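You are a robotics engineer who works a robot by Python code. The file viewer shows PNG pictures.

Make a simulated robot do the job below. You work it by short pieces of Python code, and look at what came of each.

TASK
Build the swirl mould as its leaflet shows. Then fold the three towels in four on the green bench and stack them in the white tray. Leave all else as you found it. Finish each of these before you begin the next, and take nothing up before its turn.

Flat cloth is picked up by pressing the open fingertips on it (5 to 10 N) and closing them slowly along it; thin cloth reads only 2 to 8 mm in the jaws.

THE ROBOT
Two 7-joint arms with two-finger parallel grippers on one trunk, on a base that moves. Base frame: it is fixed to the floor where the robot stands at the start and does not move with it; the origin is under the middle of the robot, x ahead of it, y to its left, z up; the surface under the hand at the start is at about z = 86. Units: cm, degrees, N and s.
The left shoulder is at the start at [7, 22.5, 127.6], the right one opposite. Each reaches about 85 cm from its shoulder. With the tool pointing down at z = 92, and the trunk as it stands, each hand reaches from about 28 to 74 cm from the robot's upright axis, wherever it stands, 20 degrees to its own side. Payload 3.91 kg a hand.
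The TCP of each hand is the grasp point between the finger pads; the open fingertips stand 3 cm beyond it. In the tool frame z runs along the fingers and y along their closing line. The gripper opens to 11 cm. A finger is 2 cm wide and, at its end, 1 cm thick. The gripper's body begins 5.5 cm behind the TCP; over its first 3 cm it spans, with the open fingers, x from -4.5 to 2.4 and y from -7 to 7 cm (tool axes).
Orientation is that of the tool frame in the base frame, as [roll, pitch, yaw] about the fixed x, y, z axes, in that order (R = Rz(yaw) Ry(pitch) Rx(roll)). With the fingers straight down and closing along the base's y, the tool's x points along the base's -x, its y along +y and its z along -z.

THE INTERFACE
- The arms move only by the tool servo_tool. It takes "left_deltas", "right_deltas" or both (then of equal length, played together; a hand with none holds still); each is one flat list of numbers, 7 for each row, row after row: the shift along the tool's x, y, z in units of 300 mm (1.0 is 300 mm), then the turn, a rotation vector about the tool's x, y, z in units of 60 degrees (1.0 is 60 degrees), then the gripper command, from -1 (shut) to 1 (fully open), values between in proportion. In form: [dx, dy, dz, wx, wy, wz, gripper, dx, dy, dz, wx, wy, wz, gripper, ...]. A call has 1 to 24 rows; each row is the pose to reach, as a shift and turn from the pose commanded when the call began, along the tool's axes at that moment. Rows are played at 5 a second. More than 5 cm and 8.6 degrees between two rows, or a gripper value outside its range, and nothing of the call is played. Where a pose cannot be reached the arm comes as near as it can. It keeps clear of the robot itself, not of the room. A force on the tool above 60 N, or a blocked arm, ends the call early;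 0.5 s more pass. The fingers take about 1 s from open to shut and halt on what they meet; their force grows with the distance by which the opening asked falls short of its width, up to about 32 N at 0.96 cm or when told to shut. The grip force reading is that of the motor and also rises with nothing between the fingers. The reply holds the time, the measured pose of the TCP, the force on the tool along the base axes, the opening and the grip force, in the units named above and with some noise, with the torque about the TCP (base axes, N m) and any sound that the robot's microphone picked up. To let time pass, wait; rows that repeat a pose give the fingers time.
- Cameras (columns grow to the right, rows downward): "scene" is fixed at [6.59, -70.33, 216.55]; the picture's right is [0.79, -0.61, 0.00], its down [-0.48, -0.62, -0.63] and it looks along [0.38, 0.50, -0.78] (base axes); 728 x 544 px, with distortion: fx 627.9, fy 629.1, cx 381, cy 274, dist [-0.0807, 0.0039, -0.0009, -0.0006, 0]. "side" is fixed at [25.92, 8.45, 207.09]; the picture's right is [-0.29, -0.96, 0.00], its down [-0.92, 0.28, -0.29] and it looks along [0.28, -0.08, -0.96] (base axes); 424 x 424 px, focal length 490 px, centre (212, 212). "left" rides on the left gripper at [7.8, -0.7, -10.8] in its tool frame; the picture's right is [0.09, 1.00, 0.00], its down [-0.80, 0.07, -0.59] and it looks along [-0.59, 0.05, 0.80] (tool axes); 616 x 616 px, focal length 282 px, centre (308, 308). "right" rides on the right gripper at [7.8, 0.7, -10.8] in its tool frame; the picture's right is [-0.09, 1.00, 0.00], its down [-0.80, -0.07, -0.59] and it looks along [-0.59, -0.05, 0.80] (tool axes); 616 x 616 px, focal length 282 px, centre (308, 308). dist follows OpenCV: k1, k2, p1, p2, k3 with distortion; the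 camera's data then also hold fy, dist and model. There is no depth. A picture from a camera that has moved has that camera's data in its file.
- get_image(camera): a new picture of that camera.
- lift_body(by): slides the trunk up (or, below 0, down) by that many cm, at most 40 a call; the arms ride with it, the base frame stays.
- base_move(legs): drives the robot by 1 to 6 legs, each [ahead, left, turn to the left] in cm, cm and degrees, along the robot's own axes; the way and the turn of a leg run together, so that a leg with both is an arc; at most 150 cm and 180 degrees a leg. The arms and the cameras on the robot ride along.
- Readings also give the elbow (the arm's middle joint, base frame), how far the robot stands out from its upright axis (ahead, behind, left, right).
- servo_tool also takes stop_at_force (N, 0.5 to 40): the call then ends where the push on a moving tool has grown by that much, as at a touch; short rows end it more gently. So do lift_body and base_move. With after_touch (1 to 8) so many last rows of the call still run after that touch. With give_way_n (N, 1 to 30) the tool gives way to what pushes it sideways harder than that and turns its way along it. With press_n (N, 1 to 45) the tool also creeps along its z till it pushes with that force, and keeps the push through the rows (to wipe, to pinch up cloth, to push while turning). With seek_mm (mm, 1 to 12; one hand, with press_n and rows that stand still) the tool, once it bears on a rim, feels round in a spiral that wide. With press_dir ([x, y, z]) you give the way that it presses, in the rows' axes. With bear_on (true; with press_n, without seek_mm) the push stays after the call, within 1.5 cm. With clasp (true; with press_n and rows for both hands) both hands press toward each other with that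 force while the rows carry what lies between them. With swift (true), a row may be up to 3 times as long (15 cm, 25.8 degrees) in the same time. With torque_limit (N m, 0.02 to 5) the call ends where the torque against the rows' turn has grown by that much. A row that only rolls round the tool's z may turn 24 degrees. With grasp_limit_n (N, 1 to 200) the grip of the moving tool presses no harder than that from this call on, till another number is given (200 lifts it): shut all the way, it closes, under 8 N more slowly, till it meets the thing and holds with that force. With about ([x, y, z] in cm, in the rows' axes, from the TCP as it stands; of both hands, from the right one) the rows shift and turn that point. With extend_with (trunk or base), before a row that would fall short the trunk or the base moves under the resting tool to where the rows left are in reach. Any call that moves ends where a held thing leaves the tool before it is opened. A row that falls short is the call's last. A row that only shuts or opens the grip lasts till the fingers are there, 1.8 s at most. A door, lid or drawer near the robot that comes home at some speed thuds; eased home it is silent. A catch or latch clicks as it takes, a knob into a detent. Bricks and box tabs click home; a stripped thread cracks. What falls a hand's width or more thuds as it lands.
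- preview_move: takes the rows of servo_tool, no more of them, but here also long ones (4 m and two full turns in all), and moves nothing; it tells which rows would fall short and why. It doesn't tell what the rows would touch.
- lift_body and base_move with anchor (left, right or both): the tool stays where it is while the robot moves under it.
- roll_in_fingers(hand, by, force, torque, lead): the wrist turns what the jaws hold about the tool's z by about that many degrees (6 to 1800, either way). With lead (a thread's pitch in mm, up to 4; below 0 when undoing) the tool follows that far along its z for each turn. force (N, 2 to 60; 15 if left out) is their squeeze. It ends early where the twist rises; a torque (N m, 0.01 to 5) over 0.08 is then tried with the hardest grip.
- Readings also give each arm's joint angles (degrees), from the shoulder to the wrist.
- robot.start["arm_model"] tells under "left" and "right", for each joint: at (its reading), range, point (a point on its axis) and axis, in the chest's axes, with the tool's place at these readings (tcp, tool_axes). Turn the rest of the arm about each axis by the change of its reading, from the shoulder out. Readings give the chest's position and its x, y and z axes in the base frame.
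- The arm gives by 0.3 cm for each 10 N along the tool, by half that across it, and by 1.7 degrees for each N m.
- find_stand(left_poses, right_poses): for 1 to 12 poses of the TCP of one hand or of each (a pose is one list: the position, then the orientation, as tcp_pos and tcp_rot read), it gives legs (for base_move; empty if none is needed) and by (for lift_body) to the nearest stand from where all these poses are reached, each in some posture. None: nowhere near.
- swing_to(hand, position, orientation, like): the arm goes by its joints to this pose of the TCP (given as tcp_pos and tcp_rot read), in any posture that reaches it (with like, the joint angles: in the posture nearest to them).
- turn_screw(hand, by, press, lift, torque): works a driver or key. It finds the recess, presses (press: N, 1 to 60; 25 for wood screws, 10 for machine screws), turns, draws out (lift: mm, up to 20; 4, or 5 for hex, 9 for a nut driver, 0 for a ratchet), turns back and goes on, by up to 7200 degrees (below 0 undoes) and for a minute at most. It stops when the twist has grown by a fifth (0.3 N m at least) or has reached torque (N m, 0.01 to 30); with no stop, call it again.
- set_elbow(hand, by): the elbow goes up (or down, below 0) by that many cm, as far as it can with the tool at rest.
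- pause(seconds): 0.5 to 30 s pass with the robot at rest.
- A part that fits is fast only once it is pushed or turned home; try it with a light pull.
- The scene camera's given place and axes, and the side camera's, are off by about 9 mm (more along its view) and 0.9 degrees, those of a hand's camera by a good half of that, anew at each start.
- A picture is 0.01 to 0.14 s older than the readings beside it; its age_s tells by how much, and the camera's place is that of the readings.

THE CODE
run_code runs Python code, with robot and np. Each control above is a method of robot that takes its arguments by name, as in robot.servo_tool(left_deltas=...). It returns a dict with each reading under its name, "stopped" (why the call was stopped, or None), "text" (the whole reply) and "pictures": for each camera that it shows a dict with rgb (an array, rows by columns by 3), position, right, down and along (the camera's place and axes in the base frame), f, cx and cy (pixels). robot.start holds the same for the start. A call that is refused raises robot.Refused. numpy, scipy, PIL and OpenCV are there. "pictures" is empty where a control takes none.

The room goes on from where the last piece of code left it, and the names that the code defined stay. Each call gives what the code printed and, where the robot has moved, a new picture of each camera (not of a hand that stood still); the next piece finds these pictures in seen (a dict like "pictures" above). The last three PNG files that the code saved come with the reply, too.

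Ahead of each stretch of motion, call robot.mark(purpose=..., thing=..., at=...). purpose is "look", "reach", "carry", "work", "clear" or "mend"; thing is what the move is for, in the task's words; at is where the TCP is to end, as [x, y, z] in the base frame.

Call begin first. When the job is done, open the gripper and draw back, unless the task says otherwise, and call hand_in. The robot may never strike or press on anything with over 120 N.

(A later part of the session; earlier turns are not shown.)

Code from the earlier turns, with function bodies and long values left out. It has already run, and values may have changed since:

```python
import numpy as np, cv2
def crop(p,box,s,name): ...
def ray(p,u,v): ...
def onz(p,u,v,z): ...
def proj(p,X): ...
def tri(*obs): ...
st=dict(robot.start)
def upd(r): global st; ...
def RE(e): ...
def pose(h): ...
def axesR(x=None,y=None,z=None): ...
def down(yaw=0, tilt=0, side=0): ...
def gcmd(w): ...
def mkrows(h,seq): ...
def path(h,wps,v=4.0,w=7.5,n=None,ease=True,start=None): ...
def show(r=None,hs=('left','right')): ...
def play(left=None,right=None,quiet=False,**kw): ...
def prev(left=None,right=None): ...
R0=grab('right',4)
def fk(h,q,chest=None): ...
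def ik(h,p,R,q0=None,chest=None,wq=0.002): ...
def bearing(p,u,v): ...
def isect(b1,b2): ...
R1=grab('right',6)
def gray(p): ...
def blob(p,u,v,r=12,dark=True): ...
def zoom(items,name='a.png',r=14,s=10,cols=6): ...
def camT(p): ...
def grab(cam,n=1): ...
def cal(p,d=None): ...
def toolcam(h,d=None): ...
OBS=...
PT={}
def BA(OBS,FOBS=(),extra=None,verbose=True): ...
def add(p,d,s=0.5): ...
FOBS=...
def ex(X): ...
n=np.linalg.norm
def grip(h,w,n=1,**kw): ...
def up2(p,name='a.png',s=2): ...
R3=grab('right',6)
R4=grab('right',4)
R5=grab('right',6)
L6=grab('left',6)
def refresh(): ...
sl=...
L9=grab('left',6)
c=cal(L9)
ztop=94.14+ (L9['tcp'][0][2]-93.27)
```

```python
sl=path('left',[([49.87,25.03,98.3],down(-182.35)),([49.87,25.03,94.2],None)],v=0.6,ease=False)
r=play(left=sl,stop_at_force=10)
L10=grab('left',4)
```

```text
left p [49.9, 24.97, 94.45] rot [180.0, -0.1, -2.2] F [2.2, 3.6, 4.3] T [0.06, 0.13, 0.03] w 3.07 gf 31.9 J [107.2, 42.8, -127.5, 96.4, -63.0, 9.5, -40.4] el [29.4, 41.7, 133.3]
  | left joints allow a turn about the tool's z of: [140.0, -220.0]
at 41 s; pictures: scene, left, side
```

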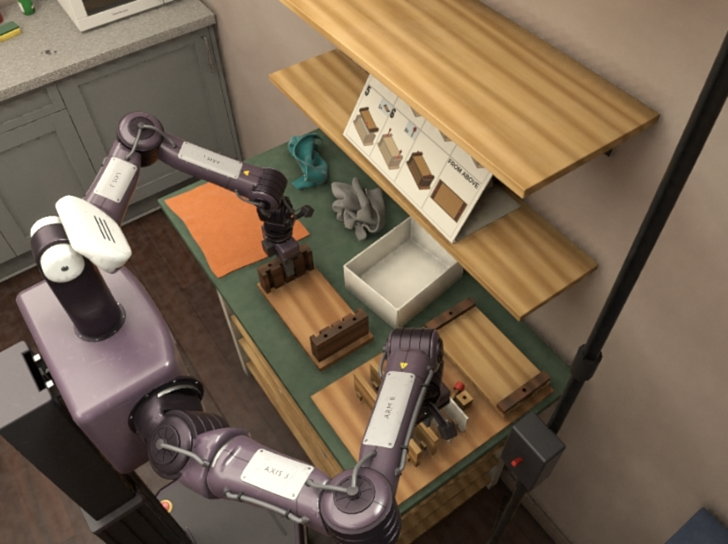

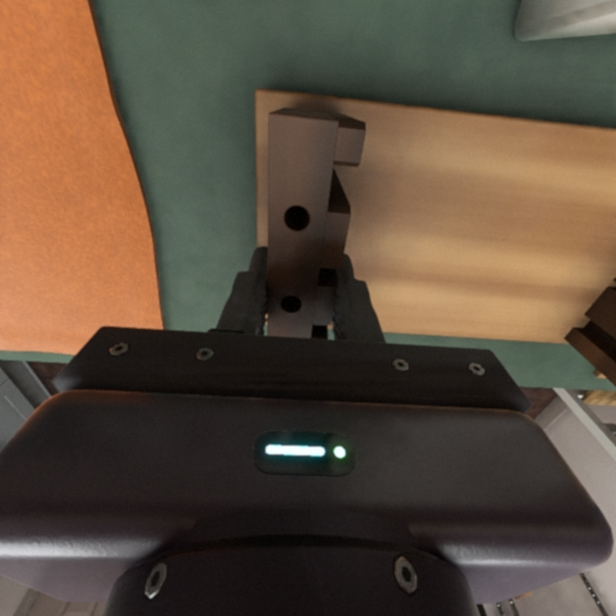

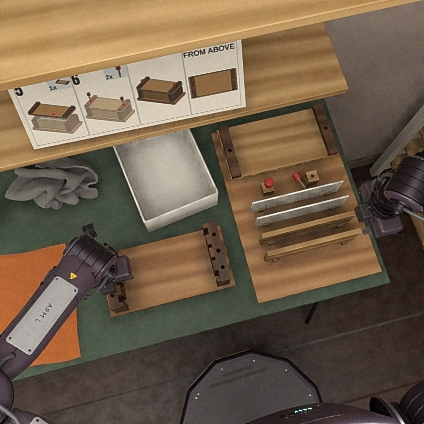

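```python
robot.mark(purpose='clear',thing='second end wall of the mould',at=[47,39,102])
r=grip('left',5.0)
def hd(a): return np.array([np.cos(np.radians(a)),np.sin(np.radians(a)),0])
s1c=(PT['s1n']+PT['s1f']+PT['s1nL']+PT['s1fL'])/4; s2c=(PT['s2n']+PT['s2f']+PT['s2nL']+PT['s2fL'])/4
g1=s1c-4*hd(87.8); print(s1c,g1)
robot.mark(purpose='reach',thing='first side board of the mould',at=[g1[0],g1[1],93.2])
sl=path('left',[([49.9,25.0,100.5],down(-182.3)),([49,30,103],down(-182.3,0,-4)),([47,38,102],down(-182.3,0,-15))],v=2.5)
print(sl[-1][1].as_matrix()[:,2])
sr=path('right',[([g1[0],g1[1]-0.5,100],down(87.8),2.8),([g1[0],g1[1],97.5],down(87.8),2.8),([g1[0],g1[1],93.2],down(87.8),2.8)],n=len(sl))
print(len(sl)); prev(left=sl,right=sr)
assert sl[-1][1].as_matrix()[1,2]<0
r=play(left=sl,right=sr)
R7=grab('right',6); L11=grab('left',6); up2(R7); up2(L11,'b.png')
```

```text
left p [49.94, 24.9, 94.41] rot [-180.0, -0.1, -2.3] F [1.2, 2.1, 0.9] T [-0.29, 0.15, 0.05] w 4.98 gf 0.0 J [107.1, 42.7, -127.4, 96.4, -63.0, 9.5, -40.4] el [29.5, 41.7, 133.3]
  | left_mean force: [1.09, 2.34, 1.64]
  | right_mean force: [-0.63, -1.49, -0.2]
  | left joints allow a turn about the tool's z of: [140.0, -220.0]
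[ 44.85 -23.1   94.1 ] [ 44.69 -27.09  94.1 ]
[-0.01 -0.26 -0.97]
10
every row is in reach
left p [46.98, 38.12, 101.73] rot [164.6, 0.1, -2.4] F [0.5, 0.4, 2.0] T [0.13, 0.05, 0.01] w 4.98 gf 0.0 J [120.9, 67.8, -131.2, 92.9, -71.5, 24.9, -68.5] el [18.6, 49.7, 133.4]
right p [44.72, -26.96, 93.18] rot [-179.9, 0.0, -92.5] F [-1.1, 0.0, 0.8] T [0.03, -0.2, 0.08] w 2.78 gf 0.1 J [103.6, 53.6, -123.8, 106.5, -65.8, 1.2, 53.3] el [25.9, -45.7, 131.4]
  | left joints allow a turn about the tool's z of: [100.0, -240.0]
  | right joints allow a turn about the tool's z of: [120.0, -230.0]
at 45 s; pictures: scene, right, left, side, a.png, b.png
```

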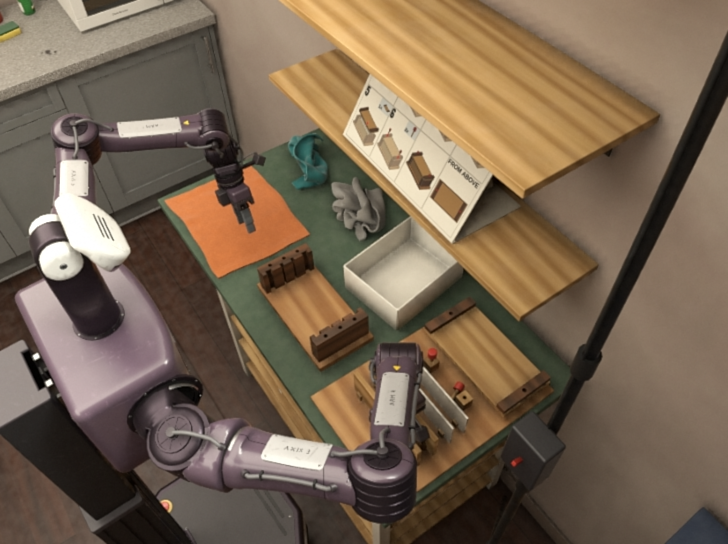

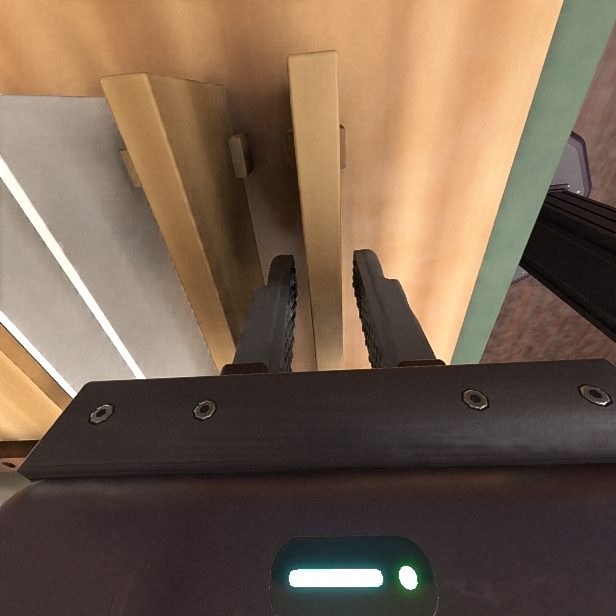

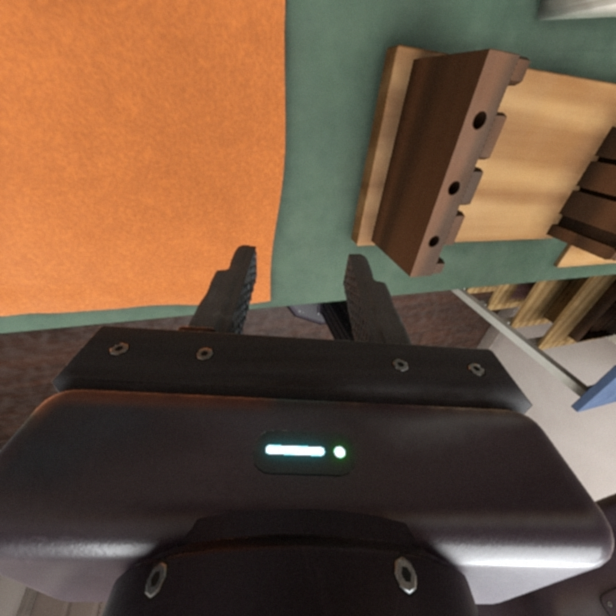

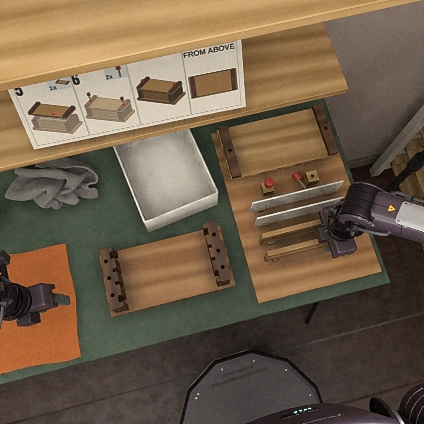

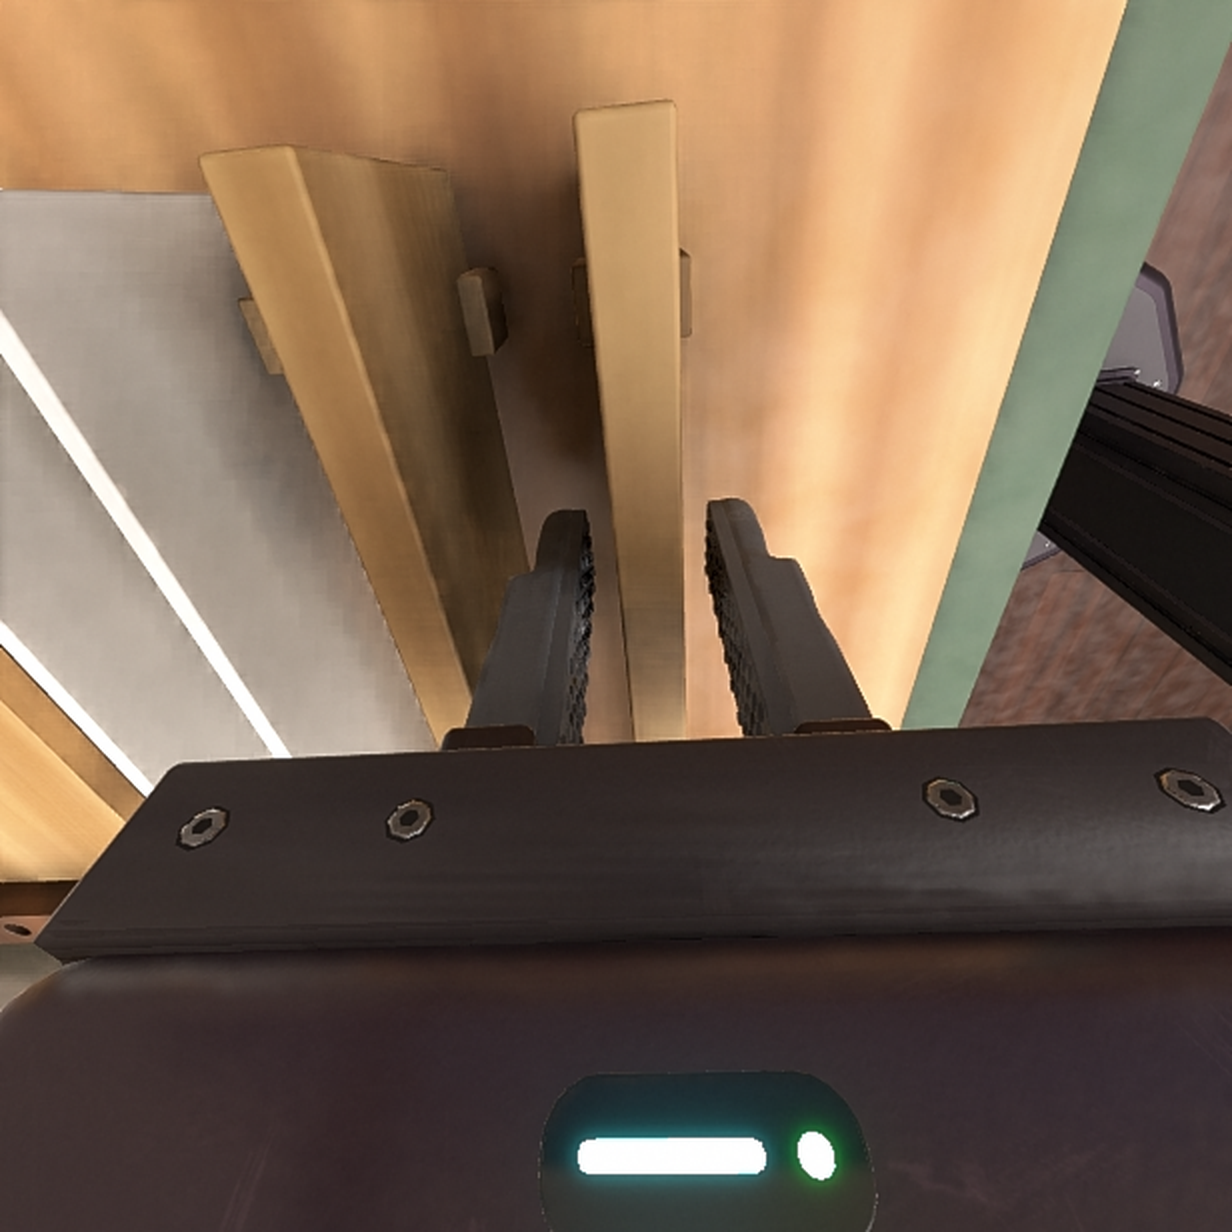

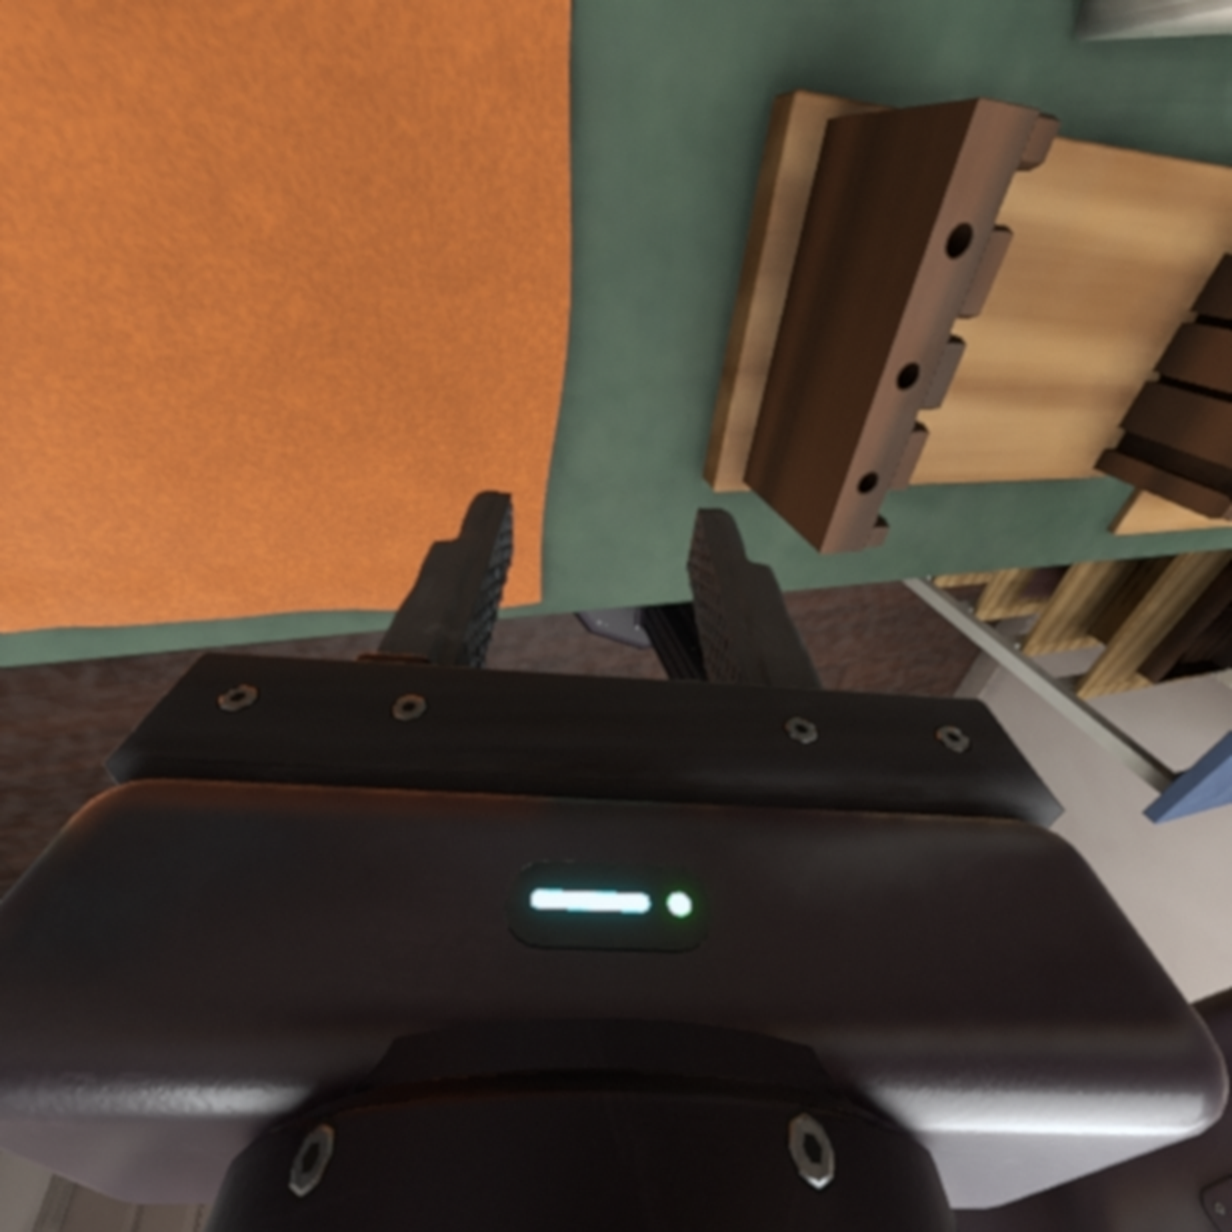

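```python
c=cal(L11); HL=[]
for uv,rr in (((479.5,120),13),((454,188),11),((434,241.5),9)):
    b=blob(L11,*uv,rr); HL.append(onz(c,b[0],b[1],95.4)); print(np.array(b),HL[-1])
c=cal(R4); HR=[]
for uv,rr in (((337,218),22),((339,319),18)):
    b=blob(R4,*uv,rr); HR.append(onz(c,b[0],b[1],95.35)); print(np.array(b),HR[-1])
e=hd(-2.3); f_=hd(87.7)
for nm,uv in dict(outer=(380,82.7),inner=(290,92.3),rib=(254.5,95.5),ribtop_a=(261,148),ribchamf=(263.5,153.5),rib2=(271.5,212),rib2e=(281,278),mid=(289,300),mid2=(291,343),inner2=(313,357)).items():
    X=onz(c,*uv,95.35)-HR[1]; print(nm,round(X@e,2),round(X@f_,2))
D6=grab('side',8)
for uv in ((220.5,260.3),(216,245),(211.5,229.5),(114.5,295),(110.5,278.5),(106.5,262)): print(uv,onz(cal(D6),*uv,95.4))
```

```text
[479.63 120.49  11.14  19.05] [54.01 25.21 95.4 ]
[454.14 188.26   9.12  14.76] [50.03 25.36 95.4 ]
[434.08 241.57   7.63  12.3 ] [46.04 25.51 95.4 ]
[337.05 218.01  31.21  33.22] [52.99 -0.63 95.35]
[338.84 318.88  19.82  24.78] [49.02 -0.48 95.35]
outer 7.14 -1.06
inner 7.12 1.09
rib 7.13 1.96
ribtop_a 6.01 2.0
ribchamf 5.87 1.96
rib2 4.3 1.98
rib2e 1.99 2.01
mid 1.03 1.84
mid2 -1.16 2.01
inner2 -2.05 1.15
(220.5, 260.3) [46.71 -0.32 95.4 ]
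(216, 245) [50.49 -0.36 95.4 ]
(211.5, 229.5) [54.38 -0.42 95.4 ]
(114.5, 295) [45.89 25.04 95.4 ]
(110.5, 278.5) [49.81 25.06 95.4 ]
(106.5, 262) [53.81 25.08 95.4 ]
at 45 s; pictures: none, as the robot has not moved
```

```python
MC=np.array([49.525,12.44,0]); MA=-2.24; e=hd(MA); f_=hd(90+MA)
r=grip('right',0)
assert 0.8<st['right_gripper_width']<1.4
R8=grab('right',4); p,_=pose('right')
off=(p-s1c)@hd(87.8); tgt=MC-5.14*e+off*f_; print(off,tgt)
robot.mark(purpose='carry',thing='first side board of the mould',at=[tgt[0],tgt[1],94.5])
sr=path('right',[([p[0],p[1],98.5],None),([p[0],p[1]+3.5,104.3],down(87.76)),([tgt[0],tgt[1]-5,104.8],None),([tgt[0],tgt[1],102.9],None)])
print(len(sr)); prev(right=sr)
r=play(right=sr)
R9=grab('right',6); L12=grab('left',6); up2(R9); crop(L12,(380,30,616,330),4,'b.png')
```

```text
right p [44.69, -26.98, 93.23] rot [-180.0, 0.0, -92.4] F [-0.9, 0.2, 1.8] T [0.15, -0.18, 0.03] w 1.15 gf 32.3 J [103.6, 53.7, -123.7, 106.5, -65.9, 1.3, 53.2] el [25.8, -45.7, 131.4]
  | left_mean force: [0.36, 0.22, 1.88]
  | right_mean force: [-0.74, -0.15, 0.97]
  | right joints allow a turn about the tool's z of: [120.0, -230.0]
-3.888008979669094 [44.24  8.76  0.  ]
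13
every row is in reach
right p [44.27, 8.73, 102.82] rot [-180.0, -0.1, -92.5] F [-0.3, -0.5, -1.3] T [0.08, -0.02, -0.03] w 1.15 gf 32.4 J [109.4, -4.4, -109.4, 84.3, -71.0, 21.0, 91.4] el [35.3, -18.3, 136.9]
  | right joints allow a turn about the tool's z of: [80.0, -160.0]
at 50 s; pictures: scene, right, side, a.png, b.png
```

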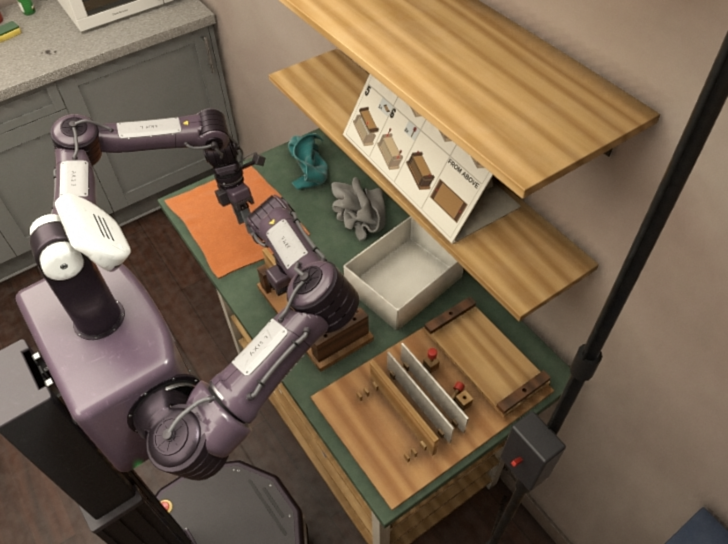

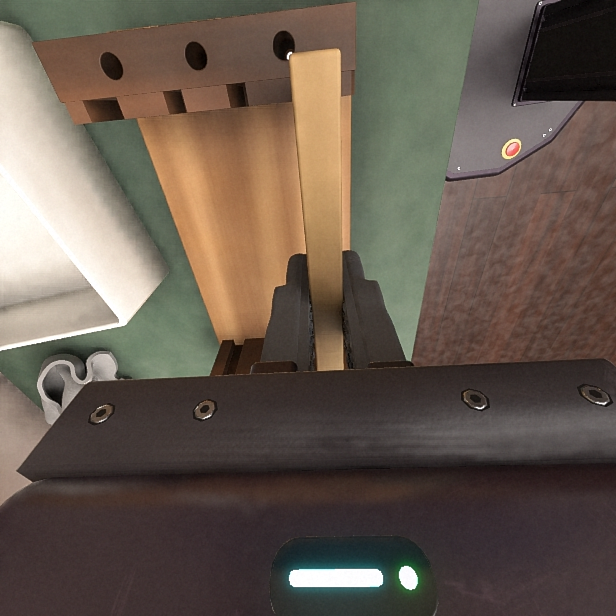

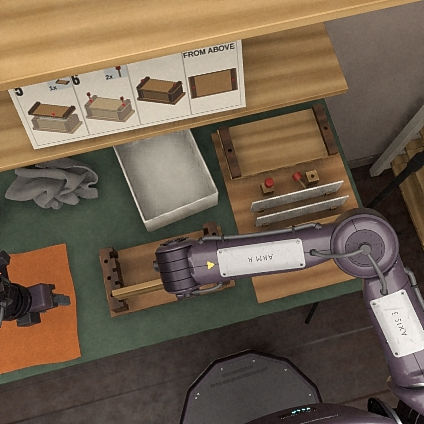

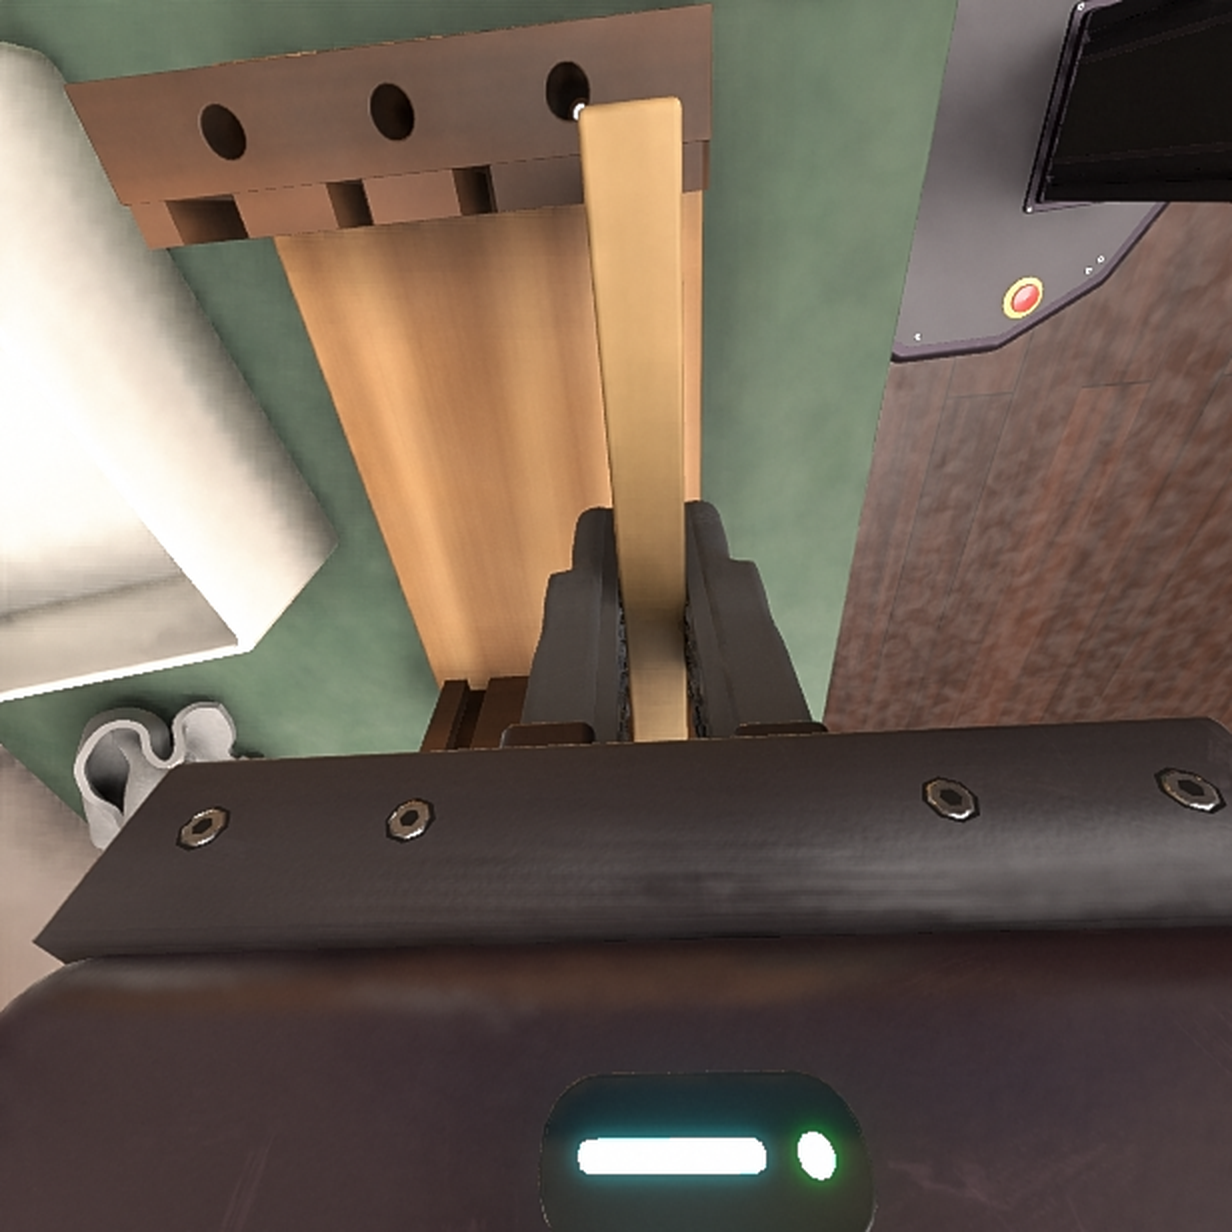

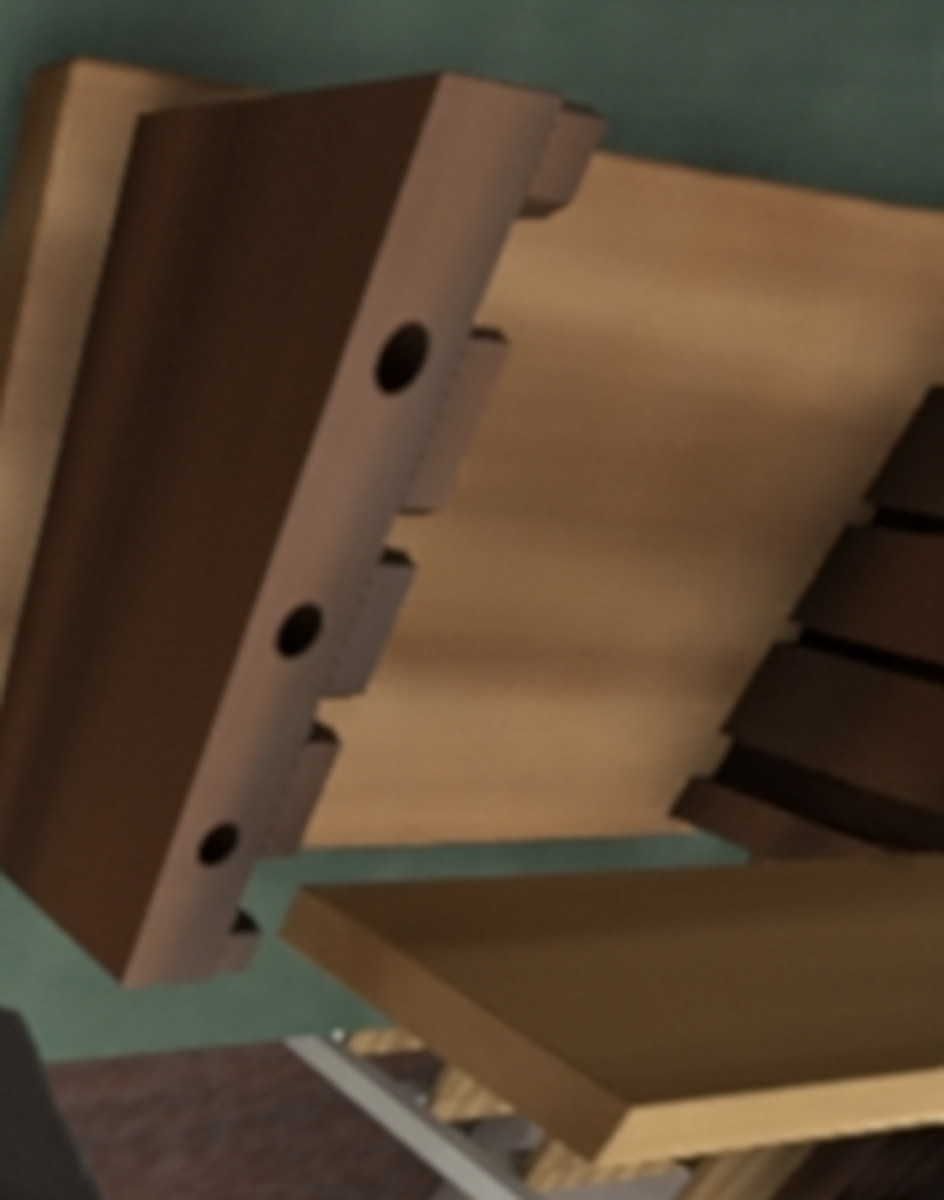

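```python
def mf(X): X=np.array(X)-MC; return np.array([X@e,X@f_,X[2]])
c=cal(R9); dz=R9['tcp'][0][2]-93.23
print(R9['tcp'][0],R9['tcp'][1].as_euler('xyz',degrees=True))
for uv in ((111.5,66),(196,56)):
    b=blob(R9,*uv,20); print('hole',mf(onz(c,b[0],b[1],95.35)))
for uv in ((66,102.3),(355,70),(356,2),(33,42)): print('wall',mf(onz(c,*uv,95.35)))
for uv in ((290,53.7),(340.7,48),(317.5,370),(344,369)): print('side',mf(onz(c,*uv,94.1+dz)))
c=cal(L12)
for uv,z in (((380+300/4,30+885/4),86.48+dz),((380+279/4,30+937/4),86.48+dz),((380+628/4,30+1104/4),94.1+dz),((380+592/4,30+1163/4),94.1+dz)): print('side left end',mf(onz(c,*uv,z)))
for uv in ((380+560/4,30+94/4),(380+445/4,30+70/4),(380+123/4,30+986/4),(380+220/4,30+980/4)): print('left wall',mf(onz(c,*uv,95.4)))
zoom([(R9,290,53.7),(R9,340.7,48),(R8,290,53.7),(R8,340.7,48),(R9,66,102.3),(R9,355,70)])
```

```text
[ 44.27   8.73 102.82] [-180.    -0.1  -92.5]
hole [  4.   -12.88  95.35]
hole [  0.02 -12.89  95.35]
wall [  6.92 -11.78  95.35]
wall [ -7.12 -11.8   95.35]
wall [ -7.13 -13.97  95.35]
wall [  7.11 -13.96  95.35]
side [ -4.62 -11.74 103.69]
side [ -5.77 -11.74 103.69]
side [ -4.56  -1.03 103.69]
side [ -5.76  -1.01 103.69]
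side left end [-4.6  11.23 96.07]
side left end [-5.77 11.19 96.07]
side left end [ -4.36  11.71 103.69]
side left end [ -5.5   11.57 103.69]
left wall [ 7.13 11.98 95.4 ]
left wall [ 7.15 14.03 95.4 ]
left wall [-7.11 14.01 95.4 ]
left wall [-7.15 11.56 95.4 ]
at 50 s; pictures: a.png
```

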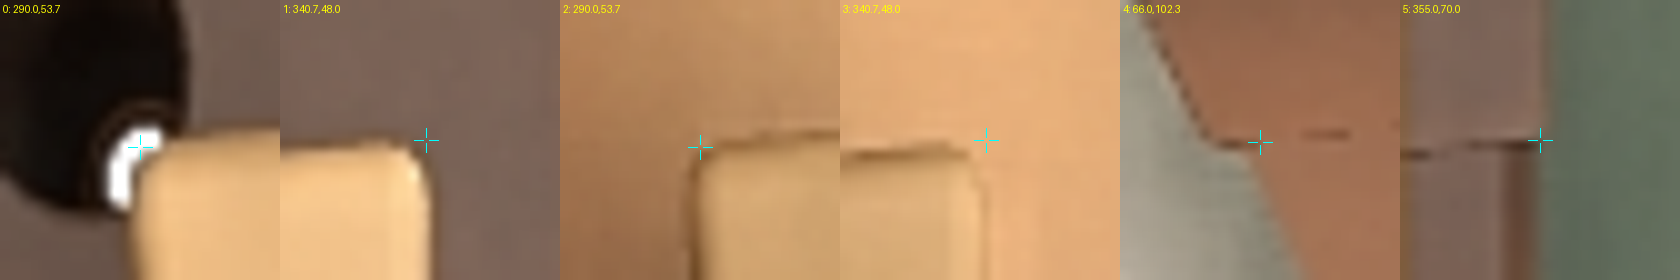

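```python
print('L6 side2 bottom',onz(cal(L6),433,175,86.48),'top',PT['s2nL'])
print('L6 side1 bottom',onz(cal(L6),375.5,170,86.48),'top',PT['s1nL'])
print('R7 side2 bottom',onz(cal(R7),223,85,86.48),'top',PT['s2n'])
print('R3 side1 bottom',onz(cal(R3),463,247,86.48),'top',PT['s1nL'])
crop(L6,(350,150,616,260),6,'a.png'); crop(R3,(440,0,616,320),4,'b.png'); crop(R7,(0,40,350,140),4,'c.png')
```

```text
L6 side2 bottom [ 49.35 -11.64  86.48] top [ 49.19 -11.61  94.08]
L6 side1 bottom [ 44.8  -11.5   86.48] top [ 44.7  -11.43  94.1 ]
R7 side2 bottom [ 48.41 -34.91  86.48] top [ 48.33 -34.89  94.11]
R3 side1 bottom [ 44.62 -11.61  86.48] top [ 44.7  -11.43  94.1 ]
at 50 s; pictures: a.png, b.png, c.png
```

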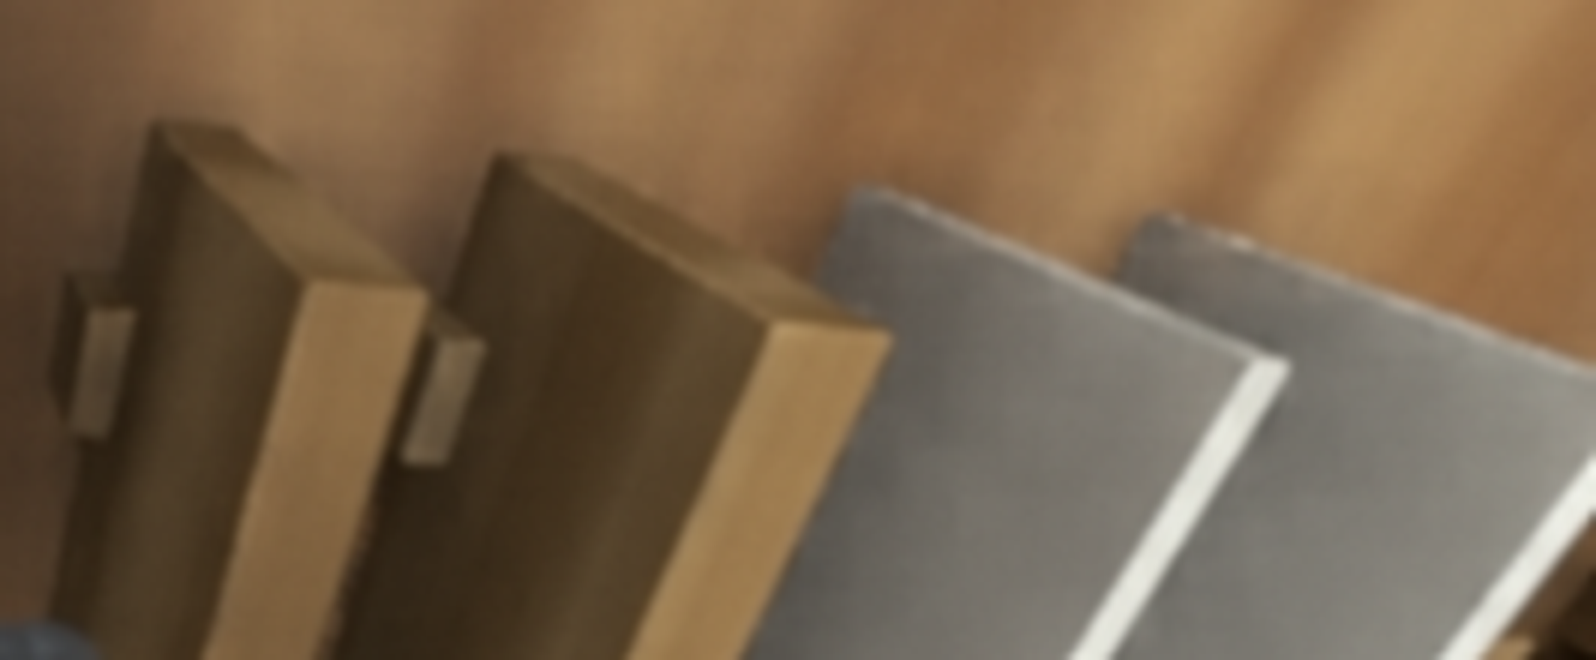

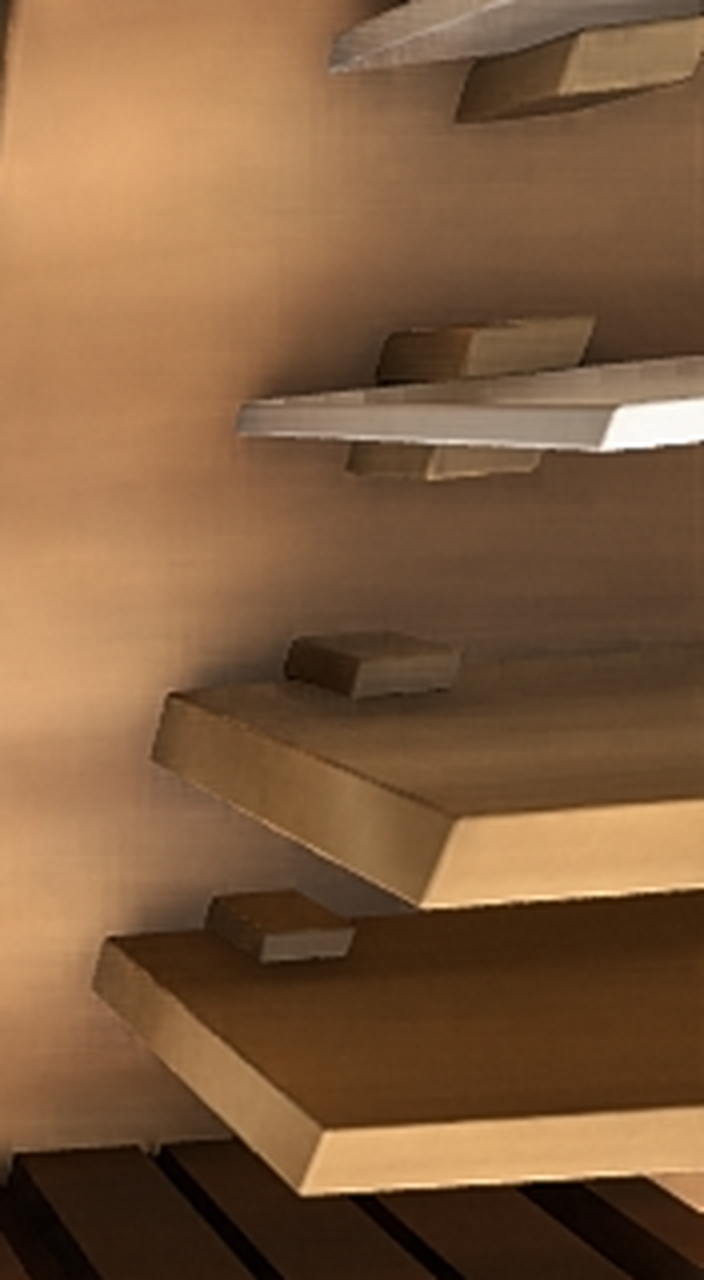

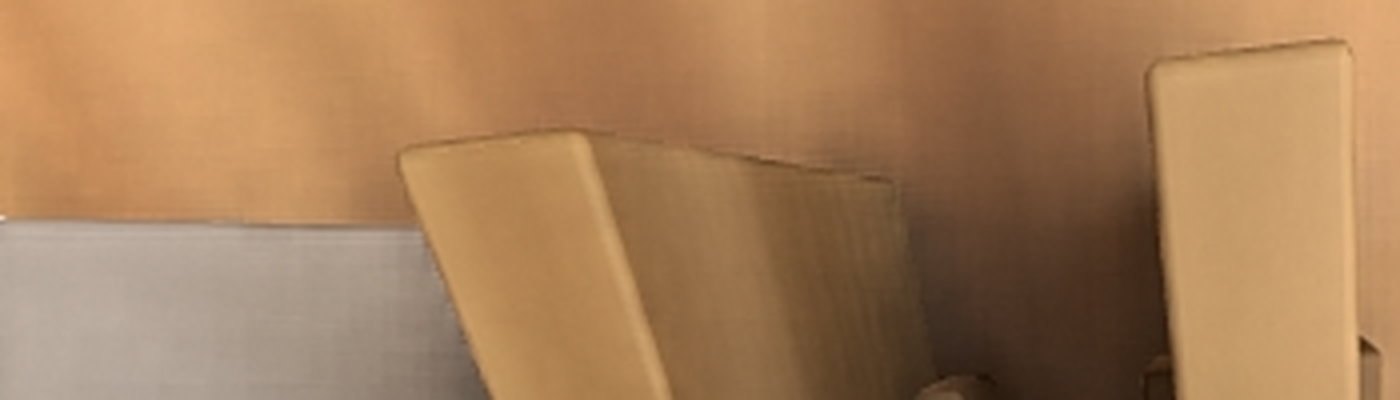

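```python
p,R=pose('right'); t=p+0.11*f_+0.02*e
sr=path('right',[([t[0],t[1],102.4],down(87.68)),([t[0],t[1],94.05],None)],v=0.6,ease=False)
r=play(right=sr,stop_at_force=8)
R10=grab('right',4); L13=grab('left',4); crop(L13,(380,30,616,330),4,'b.png')
```

```text
STOPPED: stopped in row 15 (right hand): the force on the tool changed by as much as was asked; the commanded pose now lies on the row's line, as far along as the tool got
right p [44.33, 8.74, 94.42] rot [179.8, 0.0, -92.2] F [-2.5, -2.3, -0.3] T [0.21, -0.03, 0.03] w 1.15 gf 32.0 J [100.6, -7.1, -116.1, 80.3, -64.5, 14.8, 90.6] el [36.2, -17.0, 132.2]
  | right joints allow a turn about the tool's z of: [90.0, -130.0]
  | stopped in row 15 (right hand): the force on the tool changed by as much as was asked; the commanded pose now lies on the row's line, as far along as the tool got
at 55 s; pictures: scene, right, side, b.png
```

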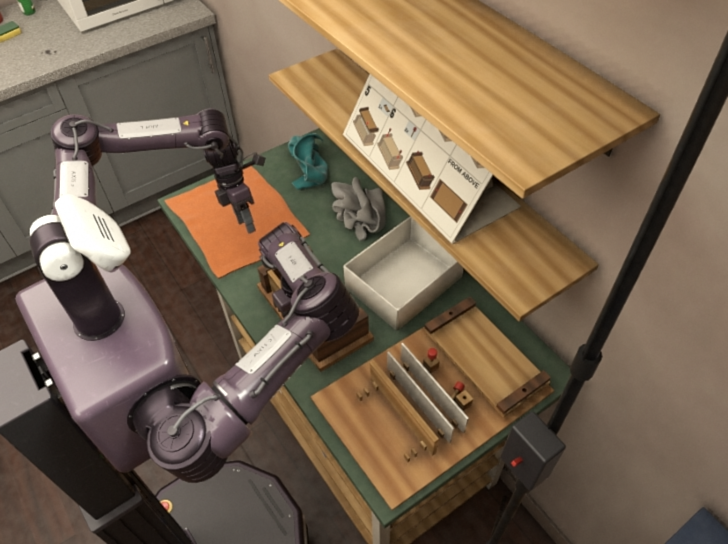

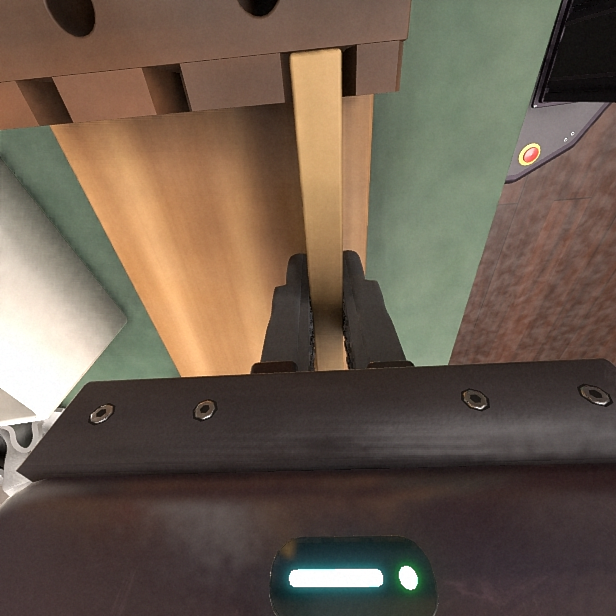

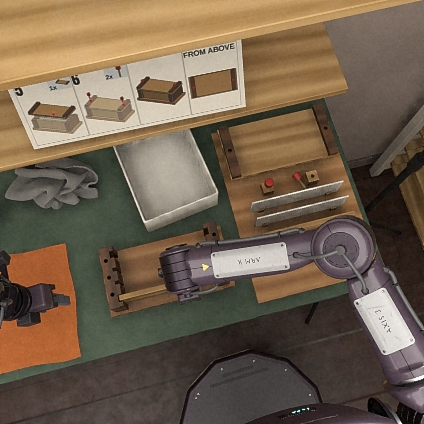

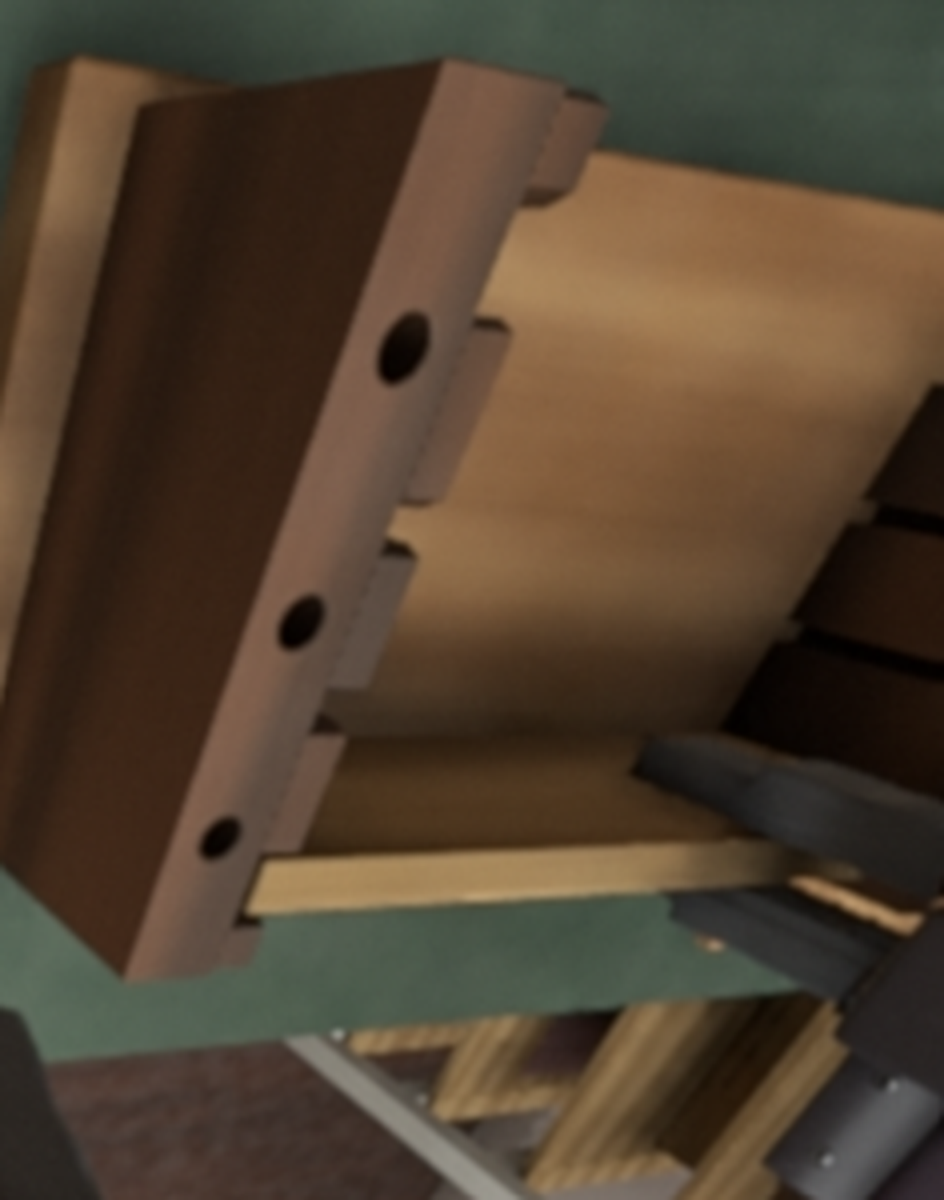

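```python
robot.mark(purpose='clear',thing='first side board of the mould',at=[44.3,8.7,100])
r=grip('right',2.8)
p,_=pose('right'); g2=s2c-4*hd(87.8)
robot.mark(purpose='reach',thing='second side board of the mould',at=[g2[0],g2[1],93.2])
sr=path('right',[([p[0],p[1],98.5],None),([p[0]+0.5,p[1]-3,101],None),([g2[0]-0.3,g2[1]+4,101],down(87.8)),([g2[0],g2[1],97.7],None),([g2[0],g2[1],93.2],None)])
print(len(sr)); prev(right=sr)
r=play(right=sr)
R11=grab('right',4); L14=grab('left',6); D7=grab('side',6)
c=cal(L14)
for uv,rr in (((481,117),13),((455,186),11),((435,239.5),9)):
    b=blob(L14,*uv,rr); print(mf(onz(c,b[0],b[1],95.4)))
c=cal(R11)
crop(L14,(380,30,616,330),4,'b.png'); crop(D7,(90,210,250,330),6,'c.png')
```

```text
right p [44.41, 8.79, 94.45] rot [179.7, -0.1, -92.3] F [-1.7, 0.3, -0.4] T [-0.01, -0.2, -0.05] w 2.85 gf 0.0 J [100.6, -7.1, -116.1, 80.1, -64.6, 15.0, 90.5] el [36.2, -17.0, 132.2]
  | left_mean force: [0.98, -0.83, 2.47]
  | right_mean force: [-2.11, -1.29, -0.32]
  | right joints allow a turn about the tool's z of: [90.0, -130.0]
14
every row is in reach
right p [49.18, -27.31, 93.14] rot [-179.7, 0.1, -92.1] F [0.2, -0.1, 0.5] T [0.02, 0.15, 0.06] w 2.85 gf 0.0 J [104.7, 47.4, -126.0, 96.7, -63.6, 6.6, 50.0] el [28.1, -43.5, 131.9]
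  | right joints allow a turn about the tool's z of: [130.0, -230.0]
[ 4.1  12.97 95.4 ]
[ 0.12 12.95 95.4 ]
[-3.86 12.94 95.4 ]
at 59 s; pictures: scene, right, side, b.png, c.png
```

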